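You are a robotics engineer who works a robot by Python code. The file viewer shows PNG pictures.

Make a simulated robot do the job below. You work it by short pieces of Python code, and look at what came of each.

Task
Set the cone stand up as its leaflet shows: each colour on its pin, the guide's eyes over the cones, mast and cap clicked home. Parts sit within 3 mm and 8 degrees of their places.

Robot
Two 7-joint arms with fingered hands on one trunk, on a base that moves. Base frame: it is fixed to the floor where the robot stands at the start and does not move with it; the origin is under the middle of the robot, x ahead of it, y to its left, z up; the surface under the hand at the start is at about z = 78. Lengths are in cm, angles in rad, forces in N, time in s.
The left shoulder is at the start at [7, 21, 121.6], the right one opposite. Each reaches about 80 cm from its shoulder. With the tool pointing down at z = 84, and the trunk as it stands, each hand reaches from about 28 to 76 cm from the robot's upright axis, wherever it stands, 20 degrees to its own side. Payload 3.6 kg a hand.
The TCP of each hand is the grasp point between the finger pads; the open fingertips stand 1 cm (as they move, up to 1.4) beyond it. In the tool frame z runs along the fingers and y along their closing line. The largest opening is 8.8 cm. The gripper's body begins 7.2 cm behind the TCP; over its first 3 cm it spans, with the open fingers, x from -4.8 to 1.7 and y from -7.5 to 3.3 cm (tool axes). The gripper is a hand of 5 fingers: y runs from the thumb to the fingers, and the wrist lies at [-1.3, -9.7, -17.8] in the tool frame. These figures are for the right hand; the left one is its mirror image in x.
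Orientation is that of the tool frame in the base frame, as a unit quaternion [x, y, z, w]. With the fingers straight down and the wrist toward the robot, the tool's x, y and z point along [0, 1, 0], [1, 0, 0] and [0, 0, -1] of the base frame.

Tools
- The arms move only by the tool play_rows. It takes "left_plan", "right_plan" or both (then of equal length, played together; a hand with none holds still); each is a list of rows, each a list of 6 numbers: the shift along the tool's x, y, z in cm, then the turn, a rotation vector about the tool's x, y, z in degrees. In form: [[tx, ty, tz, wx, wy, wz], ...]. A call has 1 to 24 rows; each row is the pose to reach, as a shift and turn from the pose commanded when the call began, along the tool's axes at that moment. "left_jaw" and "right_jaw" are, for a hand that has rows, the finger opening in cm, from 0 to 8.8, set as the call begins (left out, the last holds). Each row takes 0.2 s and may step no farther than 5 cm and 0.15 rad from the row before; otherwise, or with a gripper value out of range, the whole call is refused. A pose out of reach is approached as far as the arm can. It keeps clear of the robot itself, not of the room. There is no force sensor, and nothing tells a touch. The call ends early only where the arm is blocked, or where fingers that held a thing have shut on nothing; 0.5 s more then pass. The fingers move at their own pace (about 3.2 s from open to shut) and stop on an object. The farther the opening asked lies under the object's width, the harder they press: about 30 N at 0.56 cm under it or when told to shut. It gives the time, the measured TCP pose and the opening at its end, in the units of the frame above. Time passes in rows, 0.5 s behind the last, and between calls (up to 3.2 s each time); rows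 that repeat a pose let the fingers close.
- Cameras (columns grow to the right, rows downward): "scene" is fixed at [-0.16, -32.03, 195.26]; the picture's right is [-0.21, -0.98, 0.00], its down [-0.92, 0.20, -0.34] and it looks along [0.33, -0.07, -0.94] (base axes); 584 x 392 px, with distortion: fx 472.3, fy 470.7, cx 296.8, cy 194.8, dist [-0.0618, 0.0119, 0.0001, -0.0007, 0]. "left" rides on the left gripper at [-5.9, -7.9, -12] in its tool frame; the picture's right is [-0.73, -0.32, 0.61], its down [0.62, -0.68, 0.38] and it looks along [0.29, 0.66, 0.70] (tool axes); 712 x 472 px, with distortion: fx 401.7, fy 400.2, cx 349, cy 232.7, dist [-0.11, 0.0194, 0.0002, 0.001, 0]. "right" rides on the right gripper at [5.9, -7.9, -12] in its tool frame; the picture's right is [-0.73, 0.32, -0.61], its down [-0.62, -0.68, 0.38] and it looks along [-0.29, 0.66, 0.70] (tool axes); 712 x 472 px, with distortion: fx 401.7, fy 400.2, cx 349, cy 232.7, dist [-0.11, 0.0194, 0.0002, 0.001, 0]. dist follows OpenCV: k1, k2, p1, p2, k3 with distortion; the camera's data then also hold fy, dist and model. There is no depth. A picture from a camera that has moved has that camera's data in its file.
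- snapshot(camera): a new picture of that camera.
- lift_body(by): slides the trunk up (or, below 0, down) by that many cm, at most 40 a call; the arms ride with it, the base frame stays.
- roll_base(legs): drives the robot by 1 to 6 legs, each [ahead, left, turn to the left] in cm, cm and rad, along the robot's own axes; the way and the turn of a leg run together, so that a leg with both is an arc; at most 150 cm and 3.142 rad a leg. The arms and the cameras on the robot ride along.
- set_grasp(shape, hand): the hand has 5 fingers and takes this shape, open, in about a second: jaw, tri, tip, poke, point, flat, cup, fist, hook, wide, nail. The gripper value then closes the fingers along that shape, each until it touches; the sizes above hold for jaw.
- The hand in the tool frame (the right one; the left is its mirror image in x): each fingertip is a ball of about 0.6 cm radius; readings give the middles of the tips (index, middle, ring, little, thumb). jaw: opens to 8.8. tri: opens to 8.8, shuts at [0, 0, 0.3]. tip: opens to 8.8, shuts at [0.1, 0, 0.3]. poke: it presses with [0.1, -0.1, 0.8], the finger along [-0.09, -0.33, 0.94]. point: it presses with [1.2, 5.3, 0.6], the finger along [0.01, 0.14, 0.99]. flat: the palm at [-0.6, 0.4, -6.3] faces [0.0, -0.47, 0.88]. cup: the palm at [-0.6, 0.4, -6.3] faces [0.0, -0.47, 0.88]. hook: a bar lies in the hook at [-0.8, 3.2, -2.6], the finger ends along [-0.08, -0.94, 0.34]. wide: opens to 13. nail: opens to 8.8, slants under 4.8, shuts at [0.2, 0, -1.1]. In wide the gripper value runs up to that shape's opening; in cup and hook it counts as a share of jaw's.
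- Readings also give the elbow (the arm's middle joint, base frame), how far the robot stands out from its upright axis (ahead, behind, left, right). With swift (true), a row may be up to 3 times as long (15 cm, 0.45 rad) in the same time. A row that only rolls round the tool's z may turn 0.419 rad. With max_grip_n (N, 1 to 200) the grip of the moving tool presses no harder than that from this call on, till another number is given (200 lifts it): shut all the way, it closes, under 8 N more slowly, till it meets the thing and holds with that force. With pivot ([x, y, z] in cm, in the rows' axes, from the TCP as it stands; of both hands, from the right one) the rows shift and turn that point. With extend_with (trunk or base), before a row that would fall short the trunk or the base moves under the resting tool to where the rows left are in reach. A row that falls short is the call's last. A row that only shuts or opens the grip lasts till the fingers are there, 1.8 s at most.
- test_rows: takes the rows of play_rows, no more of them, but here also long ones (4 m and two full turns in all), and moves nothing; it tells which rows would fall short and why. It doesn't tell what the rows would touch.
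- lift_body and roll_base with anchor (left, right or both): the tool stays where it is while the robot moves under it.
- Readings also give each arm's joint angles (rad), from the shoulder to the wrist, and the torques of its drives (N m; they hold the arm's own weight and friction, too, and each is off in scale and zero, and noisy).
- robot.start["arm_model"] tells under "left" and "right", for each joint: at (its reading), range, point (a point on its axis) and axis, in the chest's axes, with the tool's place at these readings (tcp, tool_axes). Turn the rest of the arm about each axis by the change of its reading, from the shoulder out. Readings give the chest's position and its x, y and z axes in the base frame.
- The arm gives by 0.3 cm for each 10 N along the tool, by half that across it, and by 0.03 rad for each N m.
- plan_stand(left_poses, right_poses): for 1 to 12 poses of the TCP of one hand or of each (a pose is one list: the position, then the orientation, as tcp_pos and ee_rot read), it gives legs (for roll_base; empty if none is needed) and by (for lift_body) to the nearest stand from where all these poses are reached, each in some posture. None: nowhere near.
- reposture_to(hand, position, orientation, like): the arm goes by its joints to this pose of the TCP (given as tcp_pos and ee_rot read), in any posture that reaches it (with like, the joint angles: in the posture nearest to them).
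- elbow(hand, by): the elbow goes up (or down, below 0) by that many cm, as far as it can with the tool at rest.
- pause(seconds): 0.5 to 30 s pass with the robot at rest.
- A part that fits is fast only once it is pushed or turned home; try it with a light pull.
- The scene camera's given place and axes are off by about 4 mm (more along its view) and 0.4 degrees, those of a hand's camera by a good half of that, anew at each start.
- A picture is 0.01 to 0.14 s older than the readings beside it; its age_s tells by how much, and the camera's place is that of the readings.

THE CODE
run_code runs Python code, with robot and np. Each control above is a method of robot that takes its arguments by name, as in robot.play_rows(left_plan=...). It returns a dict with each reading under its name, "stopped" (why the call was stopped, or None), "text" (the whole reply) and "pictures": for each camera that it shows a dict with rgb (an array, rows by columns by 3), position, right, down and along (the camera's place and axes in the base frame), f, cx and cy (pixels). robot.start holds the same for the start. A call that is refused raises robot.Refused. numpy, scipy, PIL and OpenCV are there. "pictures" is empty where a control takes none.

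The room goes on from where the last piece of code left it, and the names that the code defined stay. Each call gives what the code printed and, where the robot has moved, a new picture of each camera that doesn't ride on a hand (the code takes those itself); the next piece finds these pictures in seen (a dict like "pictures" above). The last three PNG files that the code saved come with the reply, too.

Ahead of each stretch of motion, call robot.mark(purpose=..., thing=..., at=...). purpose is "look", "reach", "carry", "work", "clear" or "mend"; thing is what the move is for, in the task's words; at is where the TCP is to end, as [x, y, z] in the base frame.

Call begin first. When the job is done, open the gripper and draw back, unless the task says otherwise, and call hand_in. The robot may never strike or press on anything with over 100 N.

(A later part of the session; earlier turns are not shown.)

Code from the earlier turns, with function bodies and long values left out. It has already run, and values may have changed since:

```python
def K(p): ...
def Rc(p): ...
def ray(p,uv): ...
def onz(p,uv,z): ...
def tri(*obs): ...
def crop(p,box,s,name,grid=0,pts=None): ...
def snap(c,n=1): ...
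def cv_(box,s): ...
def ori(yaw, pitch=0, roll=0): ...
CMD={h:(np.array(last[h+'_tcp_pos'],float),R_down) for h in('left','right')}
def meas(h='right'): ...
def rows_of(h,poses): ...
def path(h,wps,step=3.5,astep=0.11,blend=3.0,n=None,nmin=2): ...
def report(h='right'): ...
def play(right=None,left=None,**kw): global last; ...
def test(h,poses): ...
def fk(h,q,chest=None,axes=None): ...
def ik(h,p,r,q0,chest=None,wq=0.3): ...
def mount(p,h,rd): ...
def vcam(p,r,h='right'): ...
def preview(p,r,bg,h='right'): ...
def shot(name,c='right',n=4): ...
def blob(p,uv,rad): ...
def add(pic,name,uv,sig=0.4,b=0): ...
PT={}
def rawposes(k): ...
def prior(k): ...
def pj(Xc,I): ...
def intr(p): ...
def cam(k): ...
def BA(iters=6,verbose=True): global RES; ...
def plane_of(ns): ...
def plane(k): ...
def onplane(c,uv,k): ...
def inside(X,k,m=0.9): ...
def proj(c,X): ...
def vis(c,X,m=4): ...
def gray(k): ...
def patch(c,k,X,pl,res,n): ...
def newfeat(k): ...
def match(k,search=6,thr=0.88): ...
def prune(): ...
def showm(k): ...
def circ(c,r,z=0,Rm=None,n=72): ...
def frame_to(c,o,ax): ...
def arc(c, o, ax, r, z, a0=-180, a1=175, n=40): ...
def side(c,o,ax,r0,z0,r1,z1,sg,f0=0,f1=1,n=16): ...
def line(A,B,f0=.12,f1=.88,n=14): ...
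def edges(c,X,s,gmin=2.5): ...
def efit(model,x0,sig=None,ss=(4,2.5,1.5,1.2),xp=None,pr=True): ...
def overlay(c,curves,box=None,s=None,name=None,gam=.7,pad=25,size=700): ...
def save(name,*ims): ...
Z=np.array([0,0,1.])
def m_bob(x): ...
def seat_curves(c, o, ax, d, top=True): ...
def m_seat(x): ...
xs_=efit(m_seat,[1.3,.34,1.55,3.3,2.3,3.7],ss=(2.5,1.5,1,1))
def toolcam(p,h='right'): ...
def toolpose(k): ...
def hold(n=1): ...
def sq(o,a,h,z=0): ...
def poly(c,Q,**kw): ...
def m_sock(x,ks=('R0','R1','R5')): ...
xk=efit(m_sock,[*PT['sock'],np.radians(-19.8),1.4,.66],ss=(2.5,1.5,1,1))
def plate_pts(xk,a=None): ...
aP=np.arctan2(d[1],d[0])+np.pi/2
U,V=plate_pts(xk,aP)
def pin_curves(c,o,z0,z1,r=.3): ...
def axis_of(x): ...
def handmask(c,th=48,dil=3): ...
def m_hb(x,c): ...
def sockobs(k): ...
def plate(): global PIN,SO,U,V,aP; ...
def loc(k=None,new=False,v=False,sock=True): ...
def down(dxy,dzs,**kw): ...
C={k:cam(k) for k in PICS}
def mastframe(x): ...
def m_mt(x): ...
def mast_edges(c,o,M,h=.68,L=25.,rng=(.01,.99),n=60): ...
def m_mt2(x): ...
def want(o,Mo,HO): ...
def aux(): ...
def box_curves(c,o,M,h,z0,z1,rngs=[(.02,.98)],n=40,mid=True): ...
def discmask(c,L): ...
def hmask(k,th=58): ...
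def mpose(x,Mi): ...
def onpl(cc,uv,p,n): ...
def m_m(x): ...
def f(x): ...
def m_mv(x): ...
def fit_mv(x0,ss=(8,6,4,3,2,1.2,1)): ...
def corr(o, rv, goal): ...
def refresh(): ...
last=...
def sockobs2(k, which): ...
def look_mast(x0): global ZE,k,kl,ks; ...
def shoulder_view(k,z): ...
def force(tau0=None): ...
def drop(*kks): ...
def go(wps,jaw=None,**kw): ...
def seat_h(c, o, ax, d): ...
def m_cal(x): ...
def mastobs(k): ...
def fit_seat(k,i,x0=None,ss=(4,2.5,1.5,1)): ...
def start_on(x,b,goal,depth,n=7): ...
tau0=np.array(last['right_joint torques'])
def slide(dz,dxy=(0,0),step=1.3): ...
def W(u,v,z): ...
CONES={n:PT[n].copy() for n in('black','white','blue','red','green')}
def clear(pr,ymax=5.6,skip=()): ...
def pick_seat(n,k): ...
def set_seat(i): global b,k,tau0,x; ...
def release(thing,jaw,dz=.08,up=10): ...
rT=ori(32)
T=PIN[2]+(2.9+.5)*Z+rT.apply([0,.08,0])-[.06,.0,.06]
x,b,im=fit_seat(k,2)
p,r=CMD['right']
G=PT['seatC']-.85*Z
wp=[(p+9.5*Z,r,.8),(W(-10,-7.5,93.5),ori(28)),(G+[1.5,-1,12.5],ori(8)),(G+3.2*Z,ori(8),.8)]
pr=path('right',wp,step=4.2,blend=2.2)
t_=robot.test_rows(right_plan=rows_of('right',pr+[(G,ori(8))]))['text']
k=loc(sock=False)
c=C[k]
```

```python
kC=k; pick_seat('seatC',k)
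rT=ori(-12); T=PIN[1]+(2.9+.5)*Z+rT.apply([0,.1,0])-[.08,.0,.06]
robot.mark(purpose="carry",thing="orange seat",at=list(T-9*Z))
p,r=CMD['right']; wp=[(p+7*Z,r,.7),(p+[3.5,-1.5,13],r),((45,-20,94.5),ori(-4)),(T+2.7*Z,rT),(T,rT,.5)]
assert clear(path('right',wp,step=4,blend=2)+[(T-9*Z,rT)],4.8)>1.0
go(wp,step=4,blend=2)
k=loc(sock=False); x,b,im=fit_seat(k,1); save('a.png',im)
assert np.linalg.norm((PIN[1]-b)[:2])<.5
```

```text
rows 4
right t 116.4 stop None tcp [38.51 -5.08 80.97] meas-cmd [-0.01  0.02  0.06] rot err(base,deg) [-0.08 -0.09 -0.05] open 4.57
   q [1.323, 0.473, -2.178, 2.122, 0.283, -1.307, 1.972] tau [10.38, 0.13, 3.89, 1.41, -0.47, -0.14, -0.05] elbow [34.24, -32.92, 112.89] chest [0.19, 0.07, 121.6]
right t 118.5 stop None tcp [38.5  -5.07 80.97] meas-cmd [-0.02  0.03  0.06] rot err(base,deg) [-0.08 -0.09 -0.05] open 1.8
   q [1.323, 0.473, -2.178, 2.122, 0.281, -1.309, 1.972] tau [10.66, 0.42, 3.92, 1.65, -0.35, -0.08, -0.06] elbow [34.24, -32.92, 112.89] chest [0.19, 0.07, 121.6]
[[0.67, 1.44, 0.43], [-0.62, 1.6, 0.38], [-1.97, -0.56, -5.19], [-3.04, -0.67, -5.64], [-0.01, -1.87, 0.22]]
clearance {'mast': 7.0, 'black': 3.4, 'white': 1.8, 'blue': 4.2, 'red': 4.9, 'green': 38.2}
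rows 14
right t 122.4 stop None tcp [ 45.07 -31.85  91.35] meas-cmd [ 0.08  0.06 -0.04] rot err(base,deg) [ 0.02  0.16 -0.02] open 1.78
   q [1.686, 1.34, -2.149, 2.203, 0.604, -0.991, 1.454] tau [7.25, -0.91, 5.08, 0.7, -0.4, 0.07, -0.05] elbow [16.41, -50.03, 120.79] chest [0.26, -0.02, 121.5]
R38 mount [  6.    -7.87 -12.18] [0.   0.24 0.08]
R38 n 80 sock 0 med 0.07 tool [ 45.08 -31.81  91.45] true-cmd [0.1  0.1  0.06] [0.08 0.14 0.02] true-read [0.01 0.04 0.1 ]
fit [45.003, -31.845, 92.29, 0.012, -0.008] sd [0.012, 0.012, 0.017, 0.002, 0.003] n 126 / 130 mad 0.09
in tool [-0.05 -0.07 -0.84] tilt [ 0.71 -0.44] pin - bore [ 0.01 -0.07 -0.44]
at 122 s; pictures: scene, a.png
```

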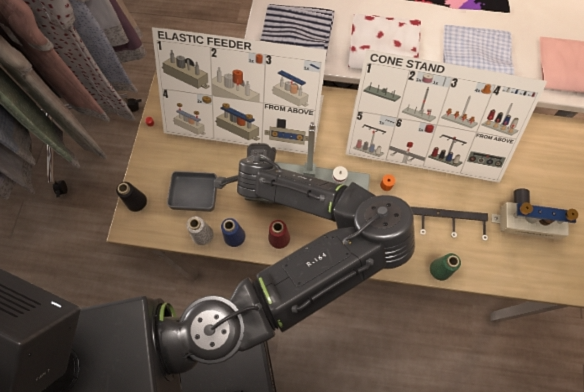

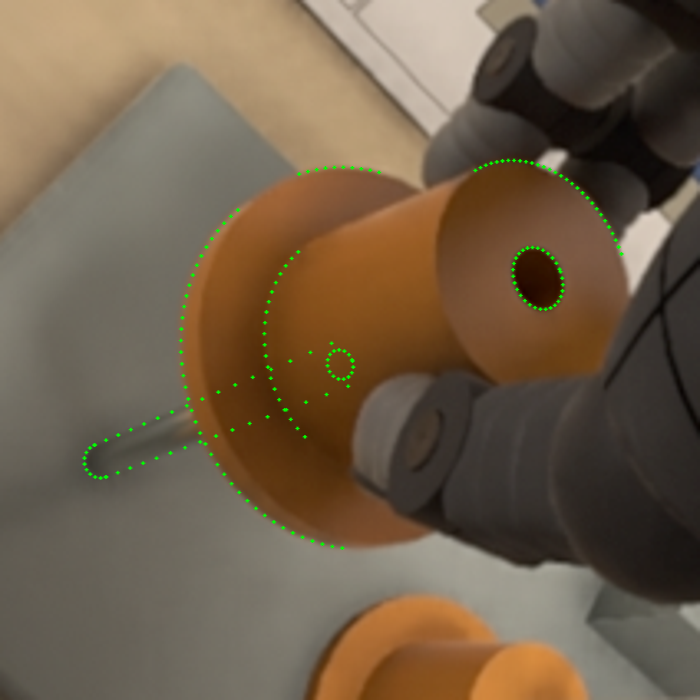

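```python
set_seat(1)
for q in('L2','S0',kC,'R0'): C[q]=cam(q)
def cone_curves(c,o,ax,d,bottom=False):
    # d: tube outer r, tube inner r, shoulder depth, shoulder r, r at depth 10.4
    out=[(c,arc(c,o,ax,d[1],0,n=30)),(c,arc(c,o,ax,d[0],0,n=30))]+[(c,side(c,o,ax,d[4],-10.4,d[3],-d[2],s,.1,.92,24)) for s in(1,-1)]+[(c,arc(c,o,ax,d[0]+.07,-d[2],-60,60,16))]
    if bottom: out+=[(c,arc(c,o,ax,d[4],-10.4,-80,80,20))]
    return out
ns=['black','white','blue','red']
def m_c(x):
    out=[]
    for i,n in enumerate(ns):
        o=np.r_[x[6+2*i:8+2*i],x[5]]
        for q in['L2','S0']+([kC] if n=='black' else[]): out+=cone_curves(C[q],o,Z,x)
    return out
xc=efit(m_c,np.r_[1.3,1.0,1.2,2.05,2.8,PT['black'][2],np.concatenate([PT[n][:2] for n in ns])],ss=(2,1.5,1,1)); CD=xc[:5]
for i,n in enumerate(ns): CONES[n]=np.r_[xc[6+2*i:8+2*i],xc[5]]; print(n,CONES[n],PT[n])
save('b.png',overlay(C[kC],cone_curves(C[kC],CONES['black'],Z,CD,True)),overlay(C['L2'],m_c(xc)))
```

```text
right t 124.0 stop None tcp [ 44.98 -32.01  90.17] meas-cmd [ 0.02 -0.06  0.02] rot err(base,deg) [-0.29 -0.03 -0.02] open 1.78
   q [1.644, 1.328, -2.155, 2.192, 0.532, -0.983, 1.501] tau [7.28, -0.57, 4.83, 0.45, -0.42, 0.02, -0.05] elbow [16.89, -50.01, 120.55] chest [0.26, -0.01, 121.5]
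[-0.38  0.36  0.68]
R39 mount [  6.04  -7.72 -12.15] [0.09 0.22 0.08]
R39 n 76 sock 0 med 0.06 tool [ 45.04 -31.93  90.25] true-cmd [0.08 0.02 0.09] [-0.2   0.02  0.03] true-read [0.06 0.08 0.08]
fit [44.95, -31.981, 91.093, -0.003, -0.011] sd [0.011, 0.012, 0.016, 0.002, 0.003] n 126 / 130 mad 0.09
in tool [-0.07 -0.07 -0.84] tilt [-0.17 -0.63] pin - bore [0.01 0.05 0.76]
right t 126.0 stop None tcp [ 45.   -31.89  82.55] meas-cmd [0.03 0.01 0.01] rot err(base,deg) [-0.29 -0.03 -0.02] open 1.95
   q [1.417, 1.208, -2.157, 2.035, 0.302, -0.887, 1.71] tau [7.78, 1.3, 4.43, 0.63, -0.35, 0.02, -0.05] elbow [19.64, -48.69, 118.1] chest [0.27, -0.01, 121.5]
[ 1.69  0.78 -1.52]
R40 mount [  5.75  -7.79 -12.21] [0.06 0.3  0.05]
R40 n 47 sock 0 med 0.06 tool [ 45.01 -31.93  82.57] true-cmd [ 0.04 -0.03  0.03] [-0.19  0.05 -0.01] true-read [ 0.01 -0.04  0.02]
fit [44.901, -31.875, 83.494, -0.002, 0.006] sd [0.018, 0.019, 0.023, 0.003, 0.004] n 107 / 130 mad 0.09
in tool [ 0.02 -0.11 -0.93] tilt [-0.13  0.35] pin - bore [0.06 0.01 8.36]
gap 0.09270948772382326
fit [1.31, 0.942, 0.984, 2.031, 2.788, 89.038, 47.792, 1.051, 35.333, -14.807, 33.218, -22.753, 30.489, -33.79] sd [0.004, 0.005, 0.006, 0.005, 0.006, 0.003, 0.006, 0.003, 0.007, 0.012, 0.008, 0.011, 0.009, 0.012] n 932 / 1116 mad 0.16
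black [47.79  1.05 89.04] [47.78  1.03 89.05]
white [ 35.33 -14.81  89.04] [ 35.33 -14.8   89.05]
blue [ 33.22 -22.75  89.04] [ 33.24 -22.74  89.05]
red [ 30.49 -33.79  89.04] [ 30.48 -33.81  89.04]
at 126 s; pictures: scene, a.png, b.png
```

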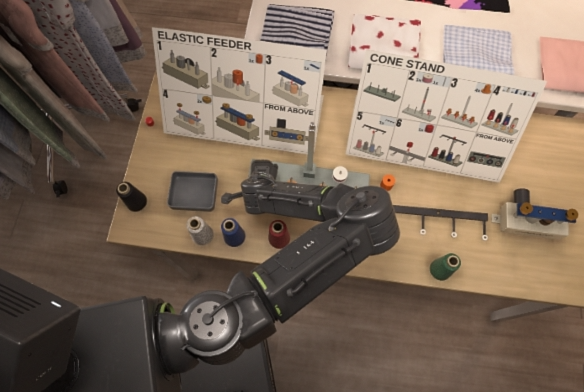

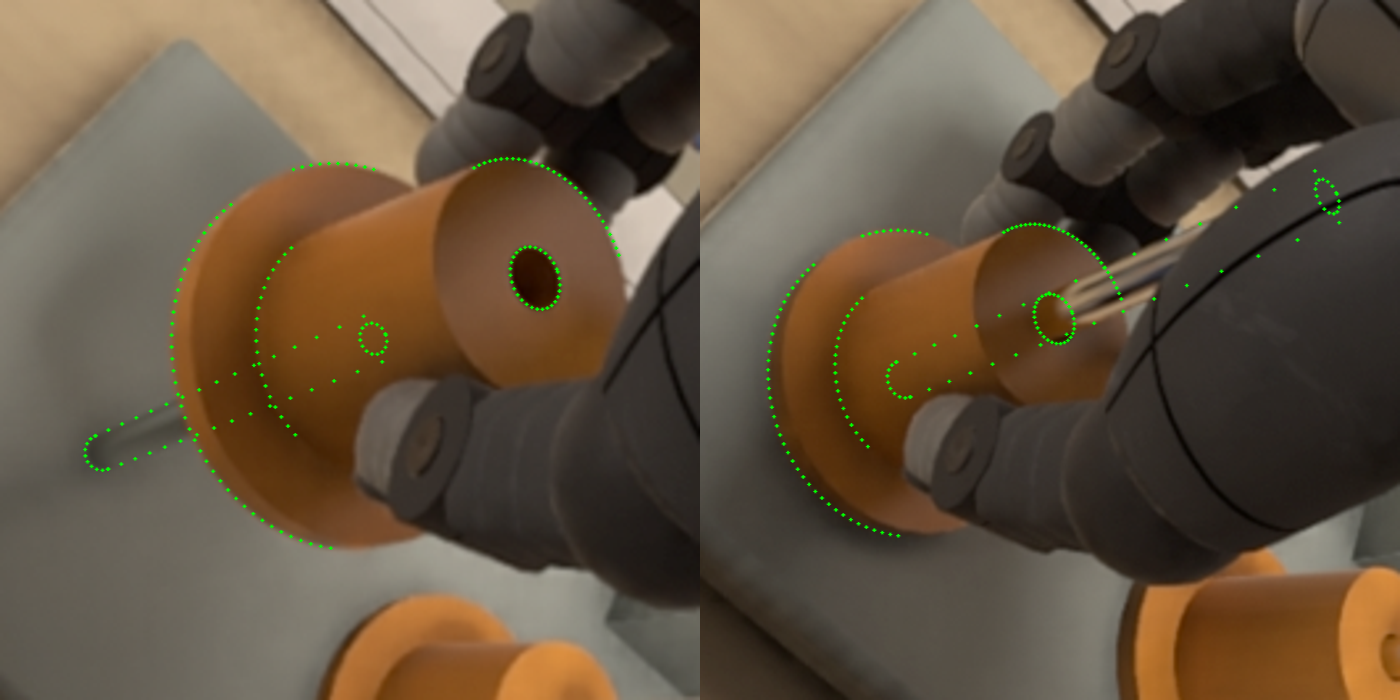

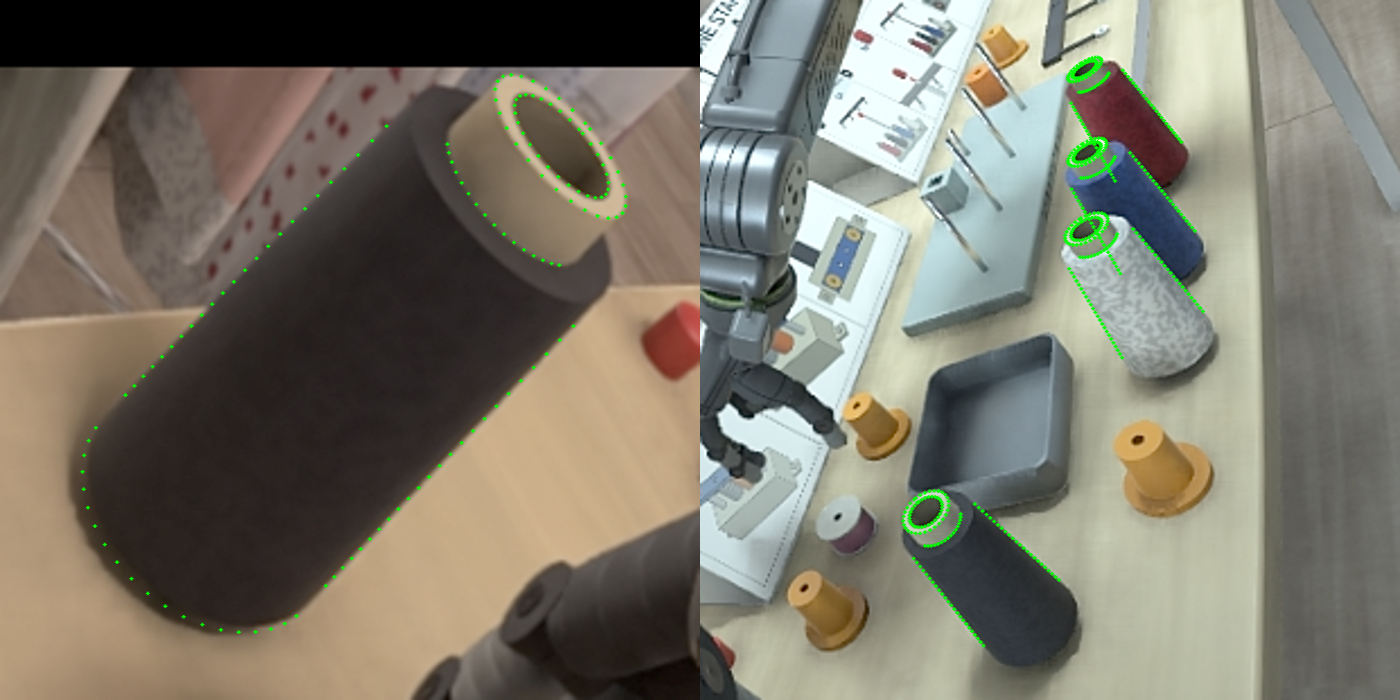

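```python
GZ=87.25
def gp(n,dz=0): return np.r_[CONES[n][:2],GZ+dz]
def tp_(i,z): return np.r_[PIN[i][:2],z]
PLAN={'white':(15,[((38,-15.5,94),ori(15)),((42,-22,101),ori(8)),(W(-6,-10.8,101),ori(-5)),(W(6,-10.8,101),ori(-16)),(tp_(4,100.5),ori(-20))],4),
'blue':(20,[((37,-24,95),ori(20)),(W(-13,-9.5,100.5),ori(8)),(W(-5,-10.8,100.5),ori(-8)),(W(3,-10.5,100.5),ori(-26)),(tp_(3,100.),ori(-31))],3),
'black':(15,[((48,-2,94),ori(15)),((46,-22,100),ori(24)),(W(-10,-6.5,100),ori(30)),(tp_(2,100.),ori(32))],2),
'red':(25,[((33,-33.5,93),ori(25)),((39,-32.7,100),ori(20)),(tp_(1,100.),ori(15))],1)}
p,r=CMD['right']
for n,(y,wp,i) in PLAN.items():
    print(n); test('right',[(p+10*Z,r),(gp(n,5),ori(y)),(gp(n),ori(y))]+wp+[(tp_(i,89.3),wp[-1][1])])
```

```text
white
right hand would fall short: row 2 (row 2: joint 4 at its end (1 is at the shoulder); short by 4.7 cm and 0.105 rad; another posture of the arm reaches the last pose; with extend_with the robot looks for a place from which the rows are in reach)
right fingertips at the last pose, as now bent (base frame): [[38.5, -54.2, 88.9], [38.0, -55.7, 89.0], [35.8, -56.3, 94.8], [35.3, -57.2, 95.2], [35.1, -53.8, 89.1]]
blue
right hand would fall short: row 2 (row 2: joint 4 at its end (1 is at the shoulder); short by 3.8 cm and 0.14 rad; another posture of the arm reaches the last pose; with extend_with the robot looks for a place from which the rows are in reach)
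right fingertips at the last pose, as now bent (base frame): [[41.2, -47.0, 88.9], [40.5, -48.3, 89.0], [38.1, -48.6, 94.8], [37.5, -49.4, 95.2], [38.0, -45.9, 89.1]]
black
every row is in reach
right fingertips at the last pose, as now bent (base frame): [[43.0, -38.0, 88.9], [43.9, -39.2, 89.0], [43.1, -41.4, 94.8], [43.5, -42.3, 95.2], [40.6, -40.4, 89.1]]
red
every row is in reach
right fingertips at the last pose, as now bent (base frame): [[46.1, -30.8, 88.9], [46.6, -32.2, 89.0], [45.1, -34.0, 94.8], [45.3, -35.0, 95.2], [43.1, -32.3, 89.1]]
at 126 s; pictures: scene
```

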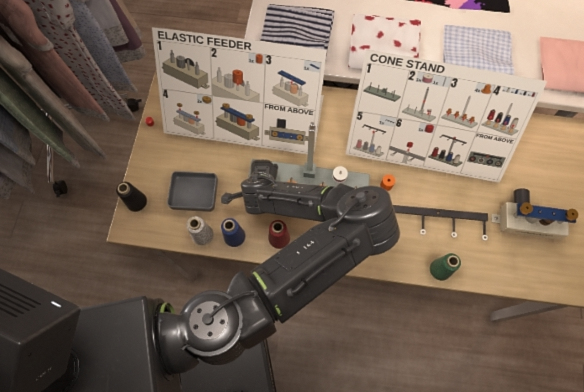

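```python
def lift(by):
    global last
    last=robot.lift_body(by=by)
    for h in CMD: CMD[h]=(CMD[h][0]+by*Z,CMD[h][1]); report(h)
release("orange seat",6.0,.06,9)
lift(9)
y,wp,i=PLAN['white']
w0=[(gp('white',6)+[2,-3,0],ori(y-4)),(gp('white',3.6),ori(y),.8)]
pr=path('right',w0,step=4,blend=2); clear(pr,5.6)
test('right',pr+[(gp('white'),ori(y))]+wp+[(tp_(i,89.3),wp[-1][1])])
```

```text
right t 127.9 stop None tcp [ 45.   -31.87  82.52] meas-cmd [0.03 0.03 0.04] rot err(base,deg) [-0.29 -0.03 -0.02] open 6.22
   q [1.415, 1.206, -2.157, 2.033, 0.3, -0.887, 1.712] tau [8.35, 1.76, 4.32, 0.79, -0.33, 0.01, -0.07] elbow [19.64, -48.69, 118.1] chest [0.27, -0.01, 121.5]
left t 129.5 stop None tcp [ 39.95  24.   122.88] meas-cmd [-0.05  0.   -0.12] rot err(base,deg) [ 0.08 -0.05 -0.11] open 8.78
   q [1.644, 1.588, -1.543, 2.063, 2.611, -0.948, -1.138] tau [4.56, 1.32, 3.93, 0.76, 0.43, 0.17, 0.33] elbow [9.32, 51.78, 130.74] chest [0.12, 0.16, 130.59]
right t 129.5 stop None tcp [ 45.   -31.82  91.34] meas-cmd [ 0.03  0.08 -0.14] rot err(base,deg) [-0.19  0.21 -0.02] open 6.22
   q [1.407, 1.201, -2.154, 2.028, 0.297, -0.885, 1.716] tau [8.5, 1.42, 4.05, 0.64, -0.36, 0.06, -0.04] elbow [19.95, -48.88, 126.65] chest [0.12, 0.16, 130.59]
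clearance {'mast': 7.3, 'black': 12.7, 'white': 0.9, 'blue': 1.3, 'red': 5.3, 'green': 41.6}
every row is in reach
right fingertips at the last pose, as now bent (base frame): [[40.5, -55.0, 88.9], [40.0, -56.4, 89.0], [35.6, -56.2, 94.0], [35.1, -57.2, 94.5], [33.5, -53.2, 89.0]]
at 129 s; pictures: scene
```

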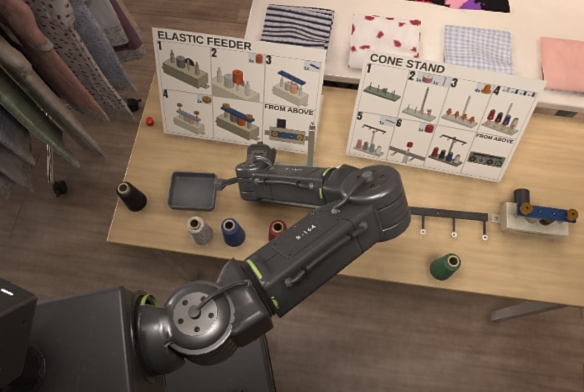

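```python
robot.mark(purpose="reach",thing="white cone",at=list(gp('white')))
go([(gp('white',6)+[2,-3,0],ori(y-4)),(gp('white',3.2),ori(y),.8)],step=4,blend=1.5)
k=loc(sock=False); c=C[k]
save('a.png',overlay(c,cone_curves(c,CONES['white'],Z,CD,True),(0,0,712,472),2,gam=1))
```

```text
rows 7
right t 132.0 stop None tcp [ 35.29 -14.85  90.37] meas-cmd [-0.04 -0.04 -0.08] rot err(base,deg) [-0.2   0.3  -0.05] open 6.22
   q [1.246, 0.929, -2.18, 2.311, 0.054, -1.108, 1.696] tau [7.88, 2.53, 3.24, 2.39, -0.45, 0.1, -0.07] elbow [25.87, -44.24, 122.79] chest [0.14, 0.2, 130.63]
R41 mount [  5.93  -7.94 -12.18] [-0.14  0.21 -0.04]
R41 n 39 sock 0 med 0.07 tool [ 35.32 -14.87  90.49] true-cmd [-0.01 -0.06  0.04] [-0.15  0.17 -0.08] true-read [ 0.03 -0.02  0.12]
at 132 s; pictures: scene, a.png
```

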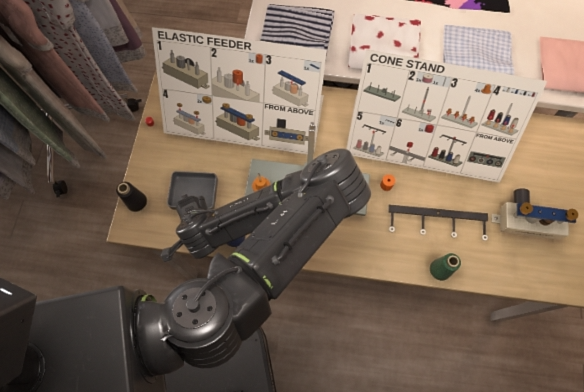

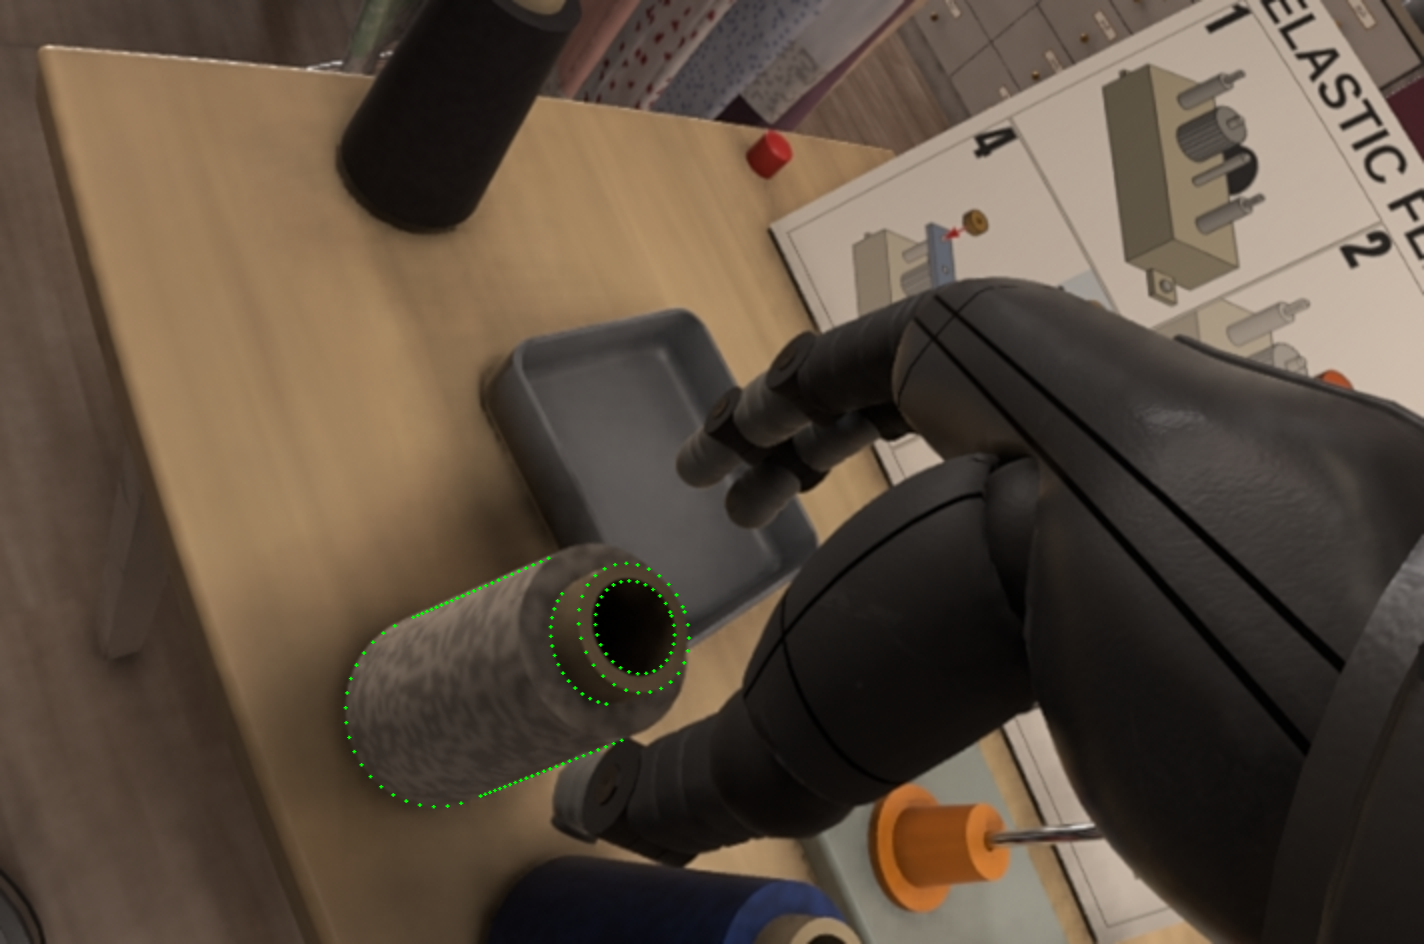

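```python
def cone_h(c,o,ax,d):
    return [(c,arc(c,o,ax,d[1],0,-150,70,30)),(c,arc(c,o,ax,d[0],0,-150,50,30)),(c,side(c,o,ax,d[4],-10.4,d[3],-d[2],-1,.05,.75,24)),(c,side(c,o,ax,d[4],-10.4,d[3],-d[2],1,.05,.45,14)),(c,arc(c,o,ax,d[0]+.07,-d[2],-70,40,20)),(c,arc(c,o,ax,d[4],-d[5],-85,85,36))]
CD2=efit(lambda x:cone_h(c,np.r_[x[6:8],CONES['white'][2]],Z,x),np.r_[CD,10.4,CONES['white'][:2]],sig=[.1]*6+[.02,.02],ss=(2,1.5,1))[:6]
def fit_cone(k,i,it=(0,-.2,-1.8),tl=(0,0),ss=(7,5,3,2,1.2)):
    c=C[k]; t,r=toolpose(k)
    x=efit(lambda x:cone_h(c,x[:3],axis_of(x),CD2),[*(t+r.apply(it)),*tl],sig=[.5,.5,.15,.1,.1],ss=ss); b=x[:3]-11*axis_of(x)
    print('in tool',r.inv().apply(x[:3]-t),'tilt',np.degrees(x[3:5]),'pin - bore',PIN[i]-b)
    return x,b,overlay(c,cone_h(c,x[:3],axis_of(x),CD2),gam=.7,pad=70)
def pick_cone(n):
    off=toolpose(k)[0]-CMD['right'][0]; r=CMD['right'][1]
    go([(gp(n)+r.apply([0,.12,0])-off,r)],step=1.4)
    play(right=hold(1),right_jaw=0,max_grip_n=12); print(last['right_fingertips']); assert 2.9<last['right_opening']<4.4
def carry_cone(n):
    global k,x,b
    y,wp,i=PLAN[n]; robot.mark(purpose="carry",thing=n+" cone",at=list(tp_(i,89.3)))
    rT=wp[-1][1]; T=tp_(i,98.1)+rT.apply([0,.2,0]); p,r=CMD['right']
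    w=[(p+2.5*Z,r,.6)]+wp+[(T,rT,.5)]
    assert clear(path('right',w,step=3.8,blend=2),5.2,skip=(n,))>1
    go(w,step=3.8,blend=2)
    k=loc(sock=False); x,b,im=fit_cone(k,i); save('a.png',im)
pick_cone('white'); carry_cone('white')
```

```text
fit [1.3, 0.981, 0.984, 2.063, 2.806, 10.241, 35.32, -14.785] sd [0.005, 0.004, 0.014, 0.011, 0.007, 0.034, 0.004, 0.004] n 136 / 154 mad 0.11
rows 4
right t 133.2 stop None tcp [ 35.36 -14.72  87.17] meas-cmd [-0.1  -0.01 -0.04] rot err(base,deg) [-0.27  0.21 -0.14] open 6.22
   q [1.182, 0.876, -2.192, 2.21, -0.012, -1.073, 1.749] tau [8.1, 1.96, 3.36, 2.18, -0.44, -0.07, -0.03] elbow [26.07, -42.96, 120.92] chest [0.25, -0.02, 130.67]
right t 135.7 stop None tcp [ 35.36 -14.7   87.17] meas-cmd [-0.1   0.01 -0.04] rot err(base,deg) [-0.2   0.3  -0.05] open 3.42
   q [1.18, 0.876, -2.19, 2.21, -0.012, -1.073, 1.749] tau [8.71, 2.17, 3.34, 2.57, -0.42, 0.0, -0.08] elbow [26.07, -42.96, 120.92] chest [0.25, -0.02, 130.67]
[[0.64, 2.23, 0.24], [-0.7, 2.35, 0.29], [-2.04, -0.59, -5.03], [-2.97, -0.63, -5.56], [-0.03, -2.67, 0.11]]
clearance {'mast': 3.8, 'black': 12.6, 'blue': 0.2, 'red': 10.8, 'green': 21.5}
Traceback (most recent call last):
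  File "code67", line 22, in <module>
    pick_cone('white'); carry_cone('white')
                        ~~~~~~~~~~^^^^^^^^^
  File "code67", line 19, in carry_cone
    assert clear(path('right',w,step=3.8,blend=2),5.2,skip=(n,))>1
           ^^^^^^^^^^^^^^^^^^^^^^^^^^^^^^^^^^^^^^^^^^^^^^^^^^^^^^^
AssertionError
at 136 s; pictures: scene
```

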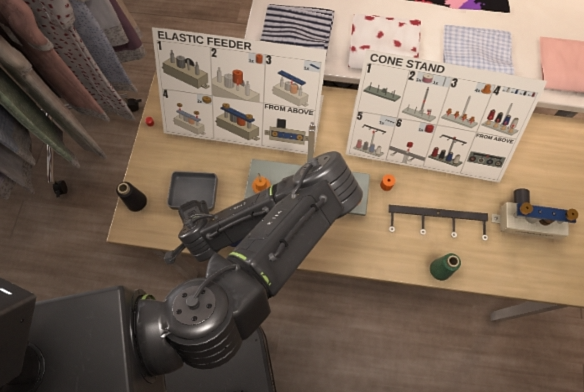

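```python
def carry_cone(n):
    global k,x,b
    y,wp,i=PLAN[n]; robot.mark(purpose="carry",thing=n+" cone",at=list(tp_(i,89.3)))
    rT=wp[-1][1]; T=tp_(i,98.1)+rT.apply([0,.2,0]); p,r=CMD['right']
    w=[(p+2.5*Z,r,.6)]+wp+[(T,rT,.5)]; pr=path('right',w,step=3.8,blend=2)
    assert clear(pr,5.2,skip=tuple(CONES))>1
    dm=min([np.linalg.norm((q-o)[:2])-5.2 for q,_ in pr for m,o in CONES.items() if m!=n and q[2]-9.3<o[2]+1]+[np.linalg.norm((q-PIN[j])[:2])-3.1 for q,_ in pr for j in(1,2,3,4) if j!=i and q[2]-9.3<89]+[9]); print('cone clearance',dm); assert dm>1.5
    go(w,step=3.8,blend=2)
    k=loc(sock=False); x,b,im=fit_cone(k,i); save('a.png',im)
carry_cone('white')
```

```text
clearance {'mast': 3.8}
cone clearance 2.7961109861408993
rows 17
right t 140.5 stop None tcp [ 37.04 -54.41  98.07] meas-cmd [ 0.    0.13 -0.03] rot err(base,deg) [-0.   -0.    0.05] open 3.32
   q [1.532, 1.838, -2.025, 1.878, 0.927, -0.55, 0.773] tau [2.65, 1.39, 5.54, 0.3, -0.18, 0.58, -0.07] elbow [1.37, -51.16, 129.22] chest [0.14, -0.02, 130.44]
R42 mount [  5.89  -7.87 -12.21] [-0.12  0.18  0.03]
R42 n 44 sock 0 med 0.07 tool [ 37.09 -54.44  98.11] true-cmd [0.05 0.11 0.01] [-0.01 -0.05  0.04] true-read [ 0.05 -0.03  0.04]
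fit [36.809, -54.29, 99.874, -0.014, 0.011] sd [0.011, 0.013, 0.02, 0.001, 0.001] n 131 / 154 mad 0.12
in tool [ 0.04 -0.31 -1.76] tilt [-0.81  0.63] pin - bore [-0.11 -0.06 -0.83]
at 140 s; pictures: scene, a.png
```

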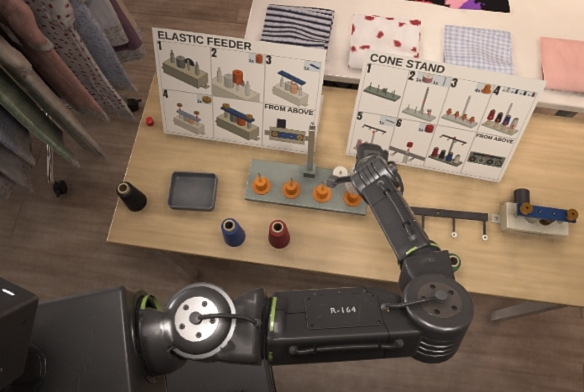

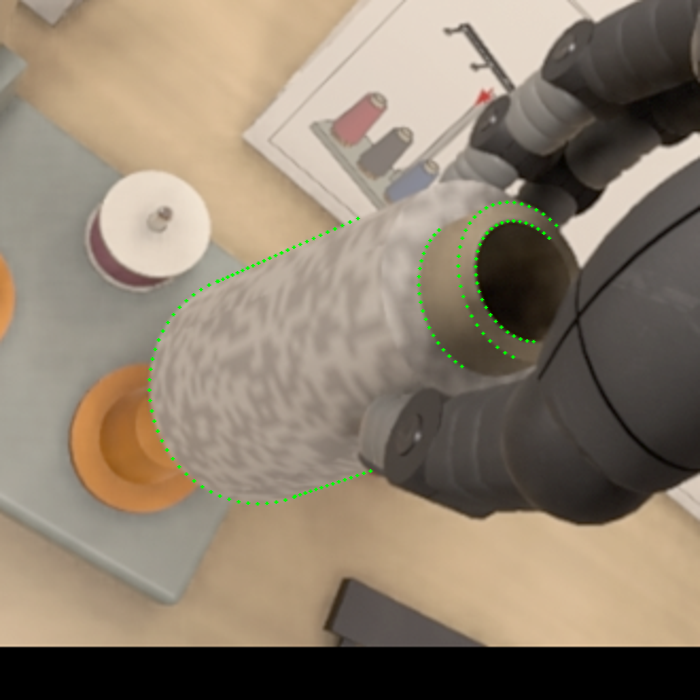

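```python
def set_cone(n,zb=.62):
    global k,x,b,tau0
    i=PLAN[n][2]; tau0=np.array(last['right_joint torques']); t,r=toolpose(k); it=r.inv().apply(x[:3]-t)
    pg,rg=corr(b,np.cross(Z,axis_of(x)),np.r_[PIN[i][:2],SO[2]-3+zb])
    play(right=path('right',[(pg+6*Z,rg),(pg+1*Z,rg),(pg,rg,.5)],step=1.4,blend=.5)); print(force(tau0))
    k=loc(sock=False); x,b,im=fit_cone(k,i,it); print('bottom over plate',b[2]-SO[2]+3); drop(k)
    ks,kl=aux(); drop(kl); c=C[kl]; save('a.png',im,overlay(c,[(c,arc(c,np.r_[PIN[i][:2],SO[2]-3],Z,2.4,0,-90,90,8))]+[(c,arc(c,x[:3],Z,1.3,0,n=8))],gam=1))
set_cone('white')
```

```text
right t 142.7 stop None tcp [ 36.98 -54.79  89.38] meas-cmd [-0.08 -0.09 -0.06] rot err(base,deg) [ 0.02  0.07 -0.04] open 3.32
   q [1.51, 1.628, -2.313, 1.677, 0.527, -0.311, 1.283] tau [4.19, 0.77, 4.5, -0.6, -0.15, 0.21, -0.03] elbow [7.78, -51.65, 128.51] chest [0.16, -0.03, 130.44]
[-3.17  2.3   5.54]
R43 mount [  6.08  -7.83 -12.12] [-0.05  0.23 -0.09]
R43 n 24 sock 0 med 0.06 tool [ 37.08 -54.71  89.5 ] true-cmd [ 0.03 -0.01  0.06] [ 0.07 -0.03  0.01] true-read [0.1  0.08 0.12]
fit [36.833, -54.588, 91.255, 0.001, -0.001] sd [0.01, 0.012, 0.02, 0.001, 0.001] n 137 / 154 mad 0.13
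in tool [ 0.05 -0.31 -1.75] tilt [ 0.04 -0.04] pin - bore [0.02 0.11 7.79]
bottom over plate 0.6571365922290227
L17 mount [ -5.79  -8.06 -12.  ] [ 0.15 -0.03  0.19]
L17 n 200 sock 0 med 0.10 tool [ 39.92  23.93 123.02] true-cmd [-0.08 -0.07  0.02] [ 0.02 -0.1   0.03] true-read [ 0.03  0.04 -0.04]
at 143 s; pictures: scene, a.png
```

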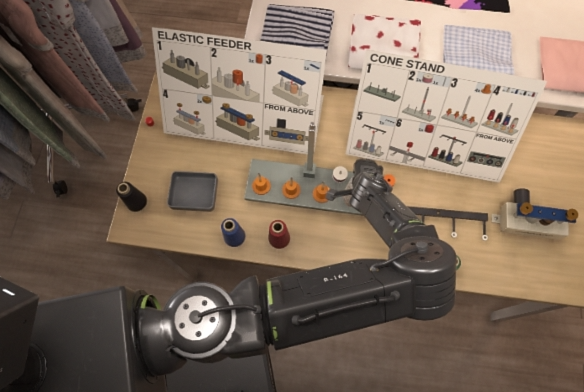

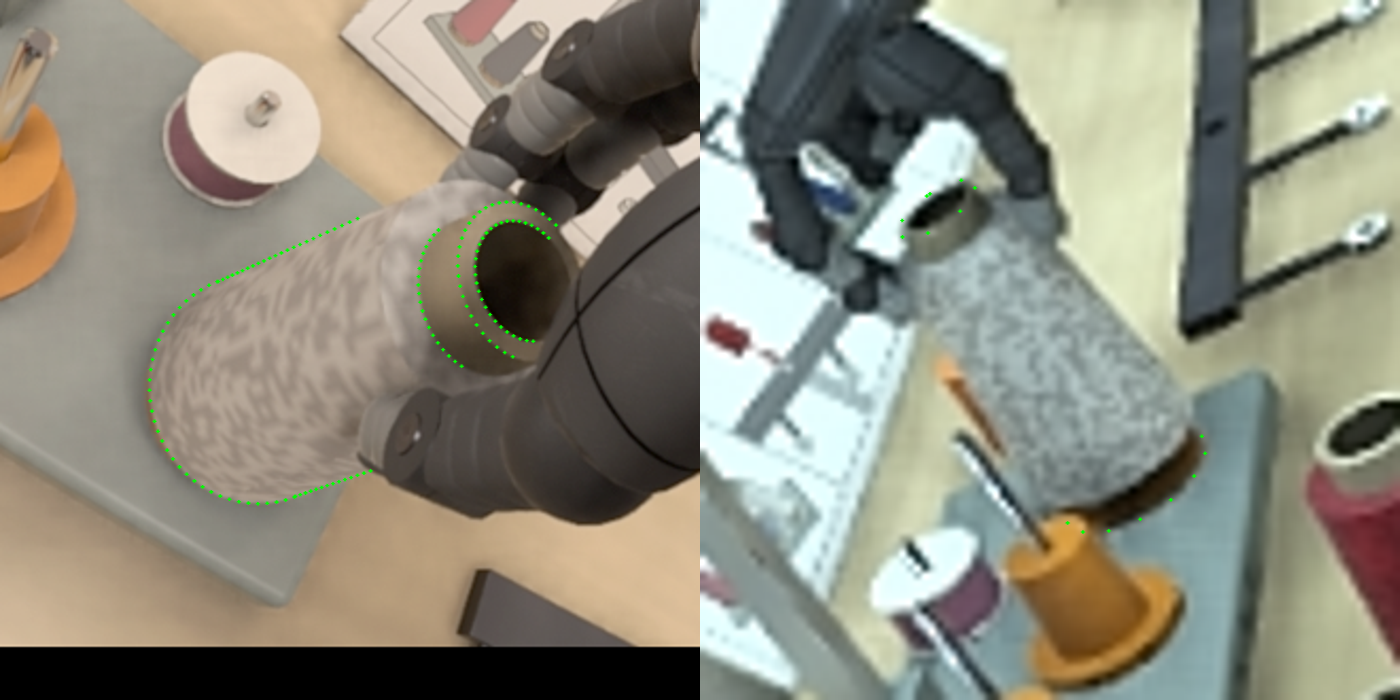

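```python
def release_cone(n):
    i=PLAN[n][2]; p,r=CMD['right']; d=np.r_[(PIN[i]-b)[:2]*.8,-(b[2]-SO[2]+2.5)]
    robot.mark(purpose="clear",thing=n+" cone",at=list(p+6*Z))
    play(right=[(p+d,r)]*2,right_jaw=6.0); CONES[n]=np.r_[PIN[i][:2],SO[2]+8.5]
def reach_cone(n,via):
    global k
    y=PLAN[n][0]; p,r=CMD['right']; robot.mark(purpose="reach",thing=n+" cone",at=list(gp(n)))
    w=[(p+5.5*Z,r,.7)]+via+[(gp(n,7),ori(y)),(gp(n,3.2),ori(y),.8)]
    pr=path('right',w,step=4.2,blend=1.8); assert clear(pr,5.6,skip=tuple(CONES))>1; clear(pr[2:])
    go(w,step=4.2,blend=1.8)
    k=loc(sock=False); c=C[k]
    save('a.png',overlay(c,cone_curves(c,CONES[n],Z,CD,True),(0,0,712,472),1.5,gam=.8))
release_cone('white')
reach_cone('blue',[(W(6,-12,95.5),ori(-14)),(W(-8,-14,95),ori(5))])
```

```text
right t 143.7 stop None tcp [ 37.   -54.6   89.27] meas-cmd [-0.08  0.02 -0.01] rot err(base,deg) [ 0.02  0.07 -0.04] open 5.53
   q [1.51, 1.621, -2.321, 1.676, 0.506, -0.309, 1.309] tau [4.19, 1.11, 4.3, -0.52, -0.08, 0.26, -0.06] elbow [7.61, -51.64, 128.27] chest [0.16, -0.03, 130.44]
clearance {'mast': 5.6}
clearance {'mast': 5.6, 'black': 20.3, 'white': 0.0, 'blue': 0.5, 'red': 3.1, 'green': 19.6}
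rows 13
right t 146.9 stop None tcp [ 33.22 -22.7   90.47] meas-cmd [0.   0.05 0.02] rot err(base,deg) [-0.19  0.13 -0.05] open 6.21
   q [1.175, 1.288, -2.128, 2.332, -0.012, -0.798, 1.445] tau [5.48, 3.03, 3.26, 2.46, -0.33, 0.07, -0.03] elbow [16.52, -49.89, 125.05] chest [0.24, 0.12, 130.51]
R44 mount [  5.9   -7.71 -12.15] [0.2  0.27 0.09]
R44 n 64 sock 0 med 0.06 tool [ 33.27 -22.64  90.51] true-cmd [0.05 0.11 0.06] [-0.19  0.27 -0.08] true-read [0.05 0.06 0.04]
at 147 s; pictures: scene, a.png
```

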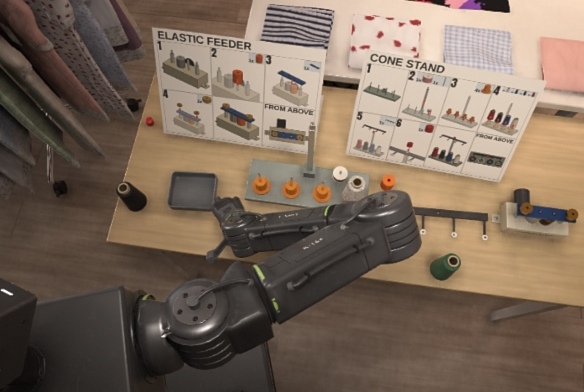

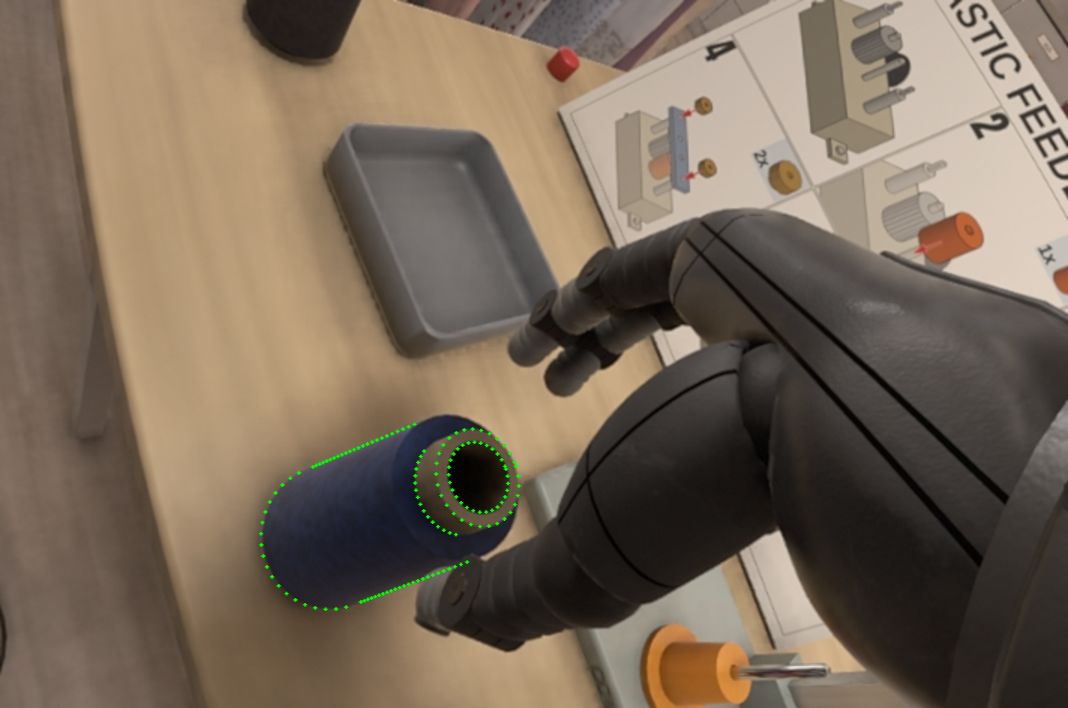

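```python
pick_cone('blue'); carry_cone('blue')
```

```text
rows 4
right t 148.4 stop None tcp [ 33.31 -22.7   87.26] meas-cmd [0.03 0.12 0.07] rot err(base,deg) [-0.19  0.13 -0.05] open 6.21
   q [1.079, 1.223, -2.11, 2.231, -0.113, -0.771, 1.532] tau [6.21, 3.73, 3.02, 2.45, -0.27, 0.1, -0.08] elbow [17.53, -48.66, 123.14] chest [0.26, 0.13, 130.51]
right t 150.5 stop None tcp [ 33.31 -22.71  87.26] meas-cmd [0.03 0.11 0.07] rot err(base,deg) [-0.19  0.13 -0.05] open 3.4
   q [1.079, 1.223, -2.11, 2.231, -0.113, -0.771, 1.532] tau [6.0, 3.59, 3.05, 2.32, -0.37, 0.13, -0.02] elbow [17.53, -48.66, 123.14] chest [0.26, 0.12, 130.51]
[[0.73, 2.13, 0.3], [-0.75, 2.13, 0.32], [-2.1, -0.63, -5.15], [-2.96, -0.68, -5.59], [0.0, -2.71, 0.31]]
clearance {'mast': 2.1}
cone clearance 2.7643673917057097
rows 15
right t 154.1 stop None tcp [ 39.78 -46.99  98.11] meas-cmd [0.05 0.06 0.01] rot err(base,deg) [0.2  0.11 0.08] open 3.36
   q [1.518, 1.686, -2.028, 2.073, 0.6, -0.869, 1.386] tau [4.24, 0.9, 5.12, 0.68, -0.43, 0.24, -0.03] elbow [6.09, -51.55, 129.22] chest [0.14, -0.06, 130.44]
R45 mount [  5.93  -7.87 -12.03] [0.03 0.07 0.05]
R45 n 59 sock 0 med 0.07 tool [ 39.77 -47.03  98.13] true-cmd [0.04 0.01 0.03] [0.14 0.15 0.03] true-read [-0.01 -0.04  0.02]
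fit [39.566, -46.97, 99.917, -0.018, -0.012] sd [0.008, 0.014, 0.019, 0.001, 0.001] n 148 / 154 mad 0.13
in tool [-0.05 -0.22 -1.79] tilt [-1.02 -0.69] pin - bore [-0.2  -0.11 -0.87]
at 154 s; pictures: scene, a.png
```

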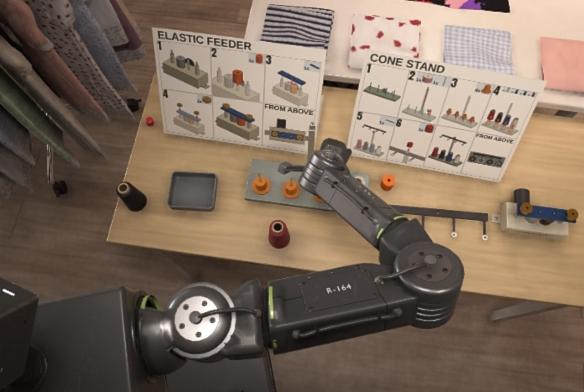

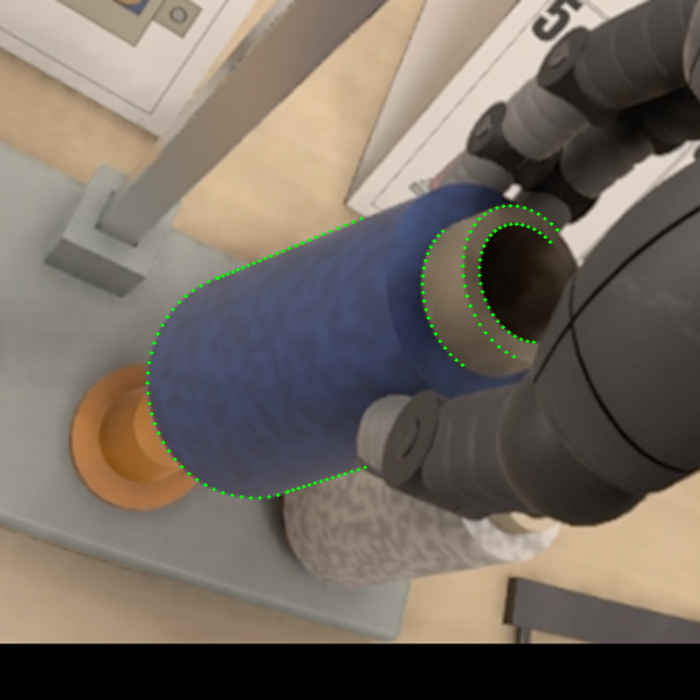

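```python
set_cone('blue',.56)
```

```text
right t 156.4 stop None tcp [ 39.74 -47.13  89.3 ] meas-cmd [ 0.04 -0.09 -0.04] rot err(base,deg) [ 0.12 -0.02  0.08] open 3.36
   q [1.34, 1.48, -2.143, 1.888, 0.318, -0.742, 1.754] tau [5.65, 2.68, 4.22, 0.09, -0.37, 0.07, -0.04] elbow [11.8, -51.23, 127.93] chest [0.16, -0.06, 130.44]
[ 1.69  0.72 -1.69]
R46 mount [  6.11  -8.03 -12.17] [-0.1   0.17 -0.04]
R46 n 30 sock 0 med 0.07 tool [ 39.77 -46.96  89.39] true-cmd [0.07 0.09 0.05] [ 0.1  -0.09  0.08] true-read [0.03 0.17 0.09]
fit [39.585, -46.883, 91.173, -0.002, 0.0] sd [0.008, 0.014, 0.019, 0.001, 0.001] n 145 / 154 mad 0.16
in tool [-0.06 -0.21 -1.78] tilt [-0.1   0.01] pin - bore [-0.05 -0.06  7.88]
bottom over plate 0.5734237362313337
L18 mount [ -5.87  -8.06 -12.06] [0.13 0.11 0.11]
L18 n 192 sock 0 med 0.10 tool [ 39.95  23.95 123.01] true-cmd [-0.05 -0.05  0.01] [ 0.01 -0.08  0.01] true-read [0.01 0.07 0.01]
at 156 s; pictures: scene, a.png
```

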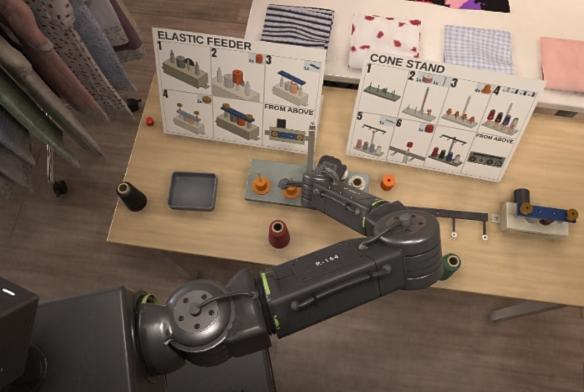

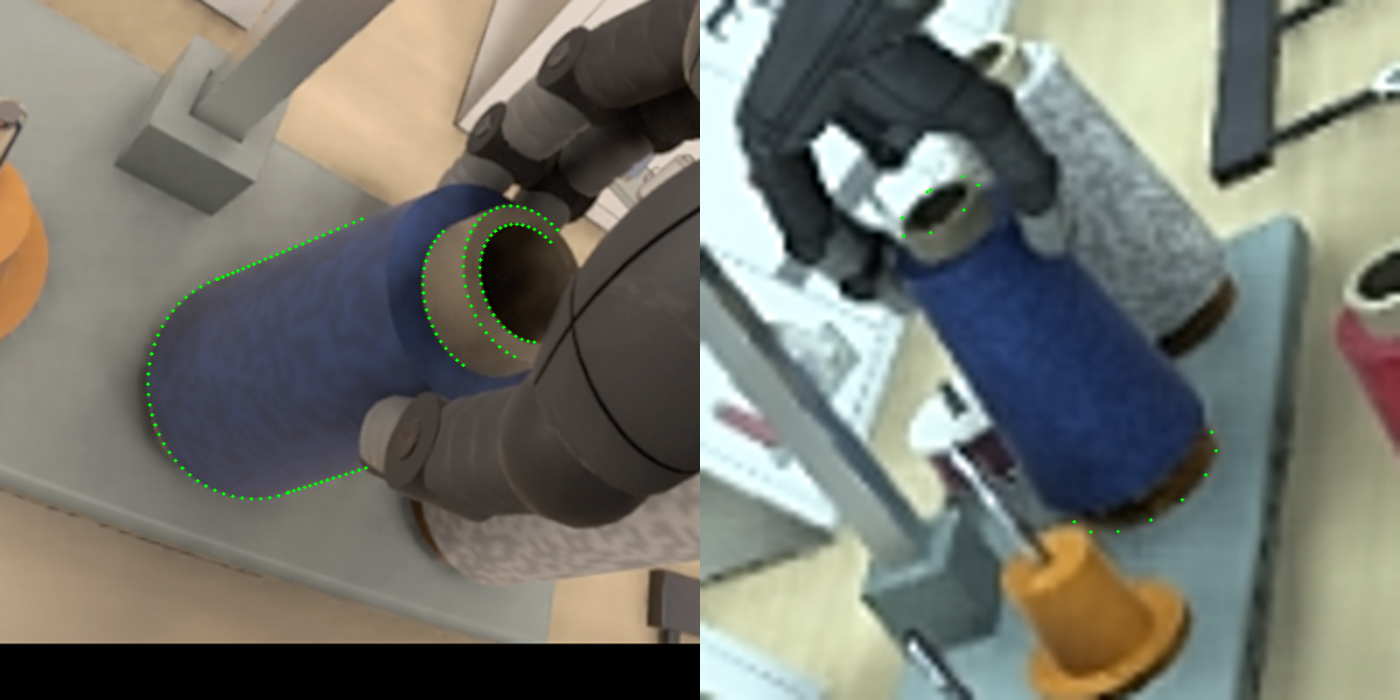

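```python
release_cone('blue')
reach_cone('black',[(W(3,-12,95.5),ori(-24)),(W(-9,-12.5,95),ori(-8))])
```

```text
right t 157.4 stop None tcp [ 39.68 -46.96  89.3 ] meas-cmd [0.01 0.13 0.03] rot err(base,deg) [0.22 0.04 0.08] open 5.37
   q [1.337, 1.478, -2.145, 1.887, 0.314, -0.738, 1.758] tau [5.76, 2.9, 4.17, 0.28, -0.28, -0.01, -0.09] elbow [11.78, -51.54, 127.6] chest [0.16, -0.04, 130.44]
clearance {'mast': 2.0}
clearance {'mast': 2.0, 'black': 0.5, 'white': 0.9, 'blue': 0.0, 'red': 5.0, 'green': 27.4}
rows 18
right t 162.5 stop None tcp [47.86  1.12 90.4 ] meas-cmd [ 0.07  0.07 -0.05] rot err(base,deg) [ 0.09 -0.07 -0.3 ] open 6.03
   q [1.292, 0.344, -1.979, 1.758, 0.464, -1.072, 1.627] tau [12.84, -0.26, 5.19, 1.19, -0.3, 0.0, -0.1] elbow [35.34, -28.87, 121.15] chest [0.3, 0.25, 130.49]
R47 mount [  5.74  -7.8  -12.15] [ 0.05  0.06 -0.08]
R47 n 5 sock 0 med 0.19 tool [47.9   1.07 90.45] true-cmd [0.1  0.02 0.  ] [ 0.08 -0.05 -0.3 ] true-read [ 0.04 -0.05  0.05]
at 163 s; pictures: scene, a.png
```

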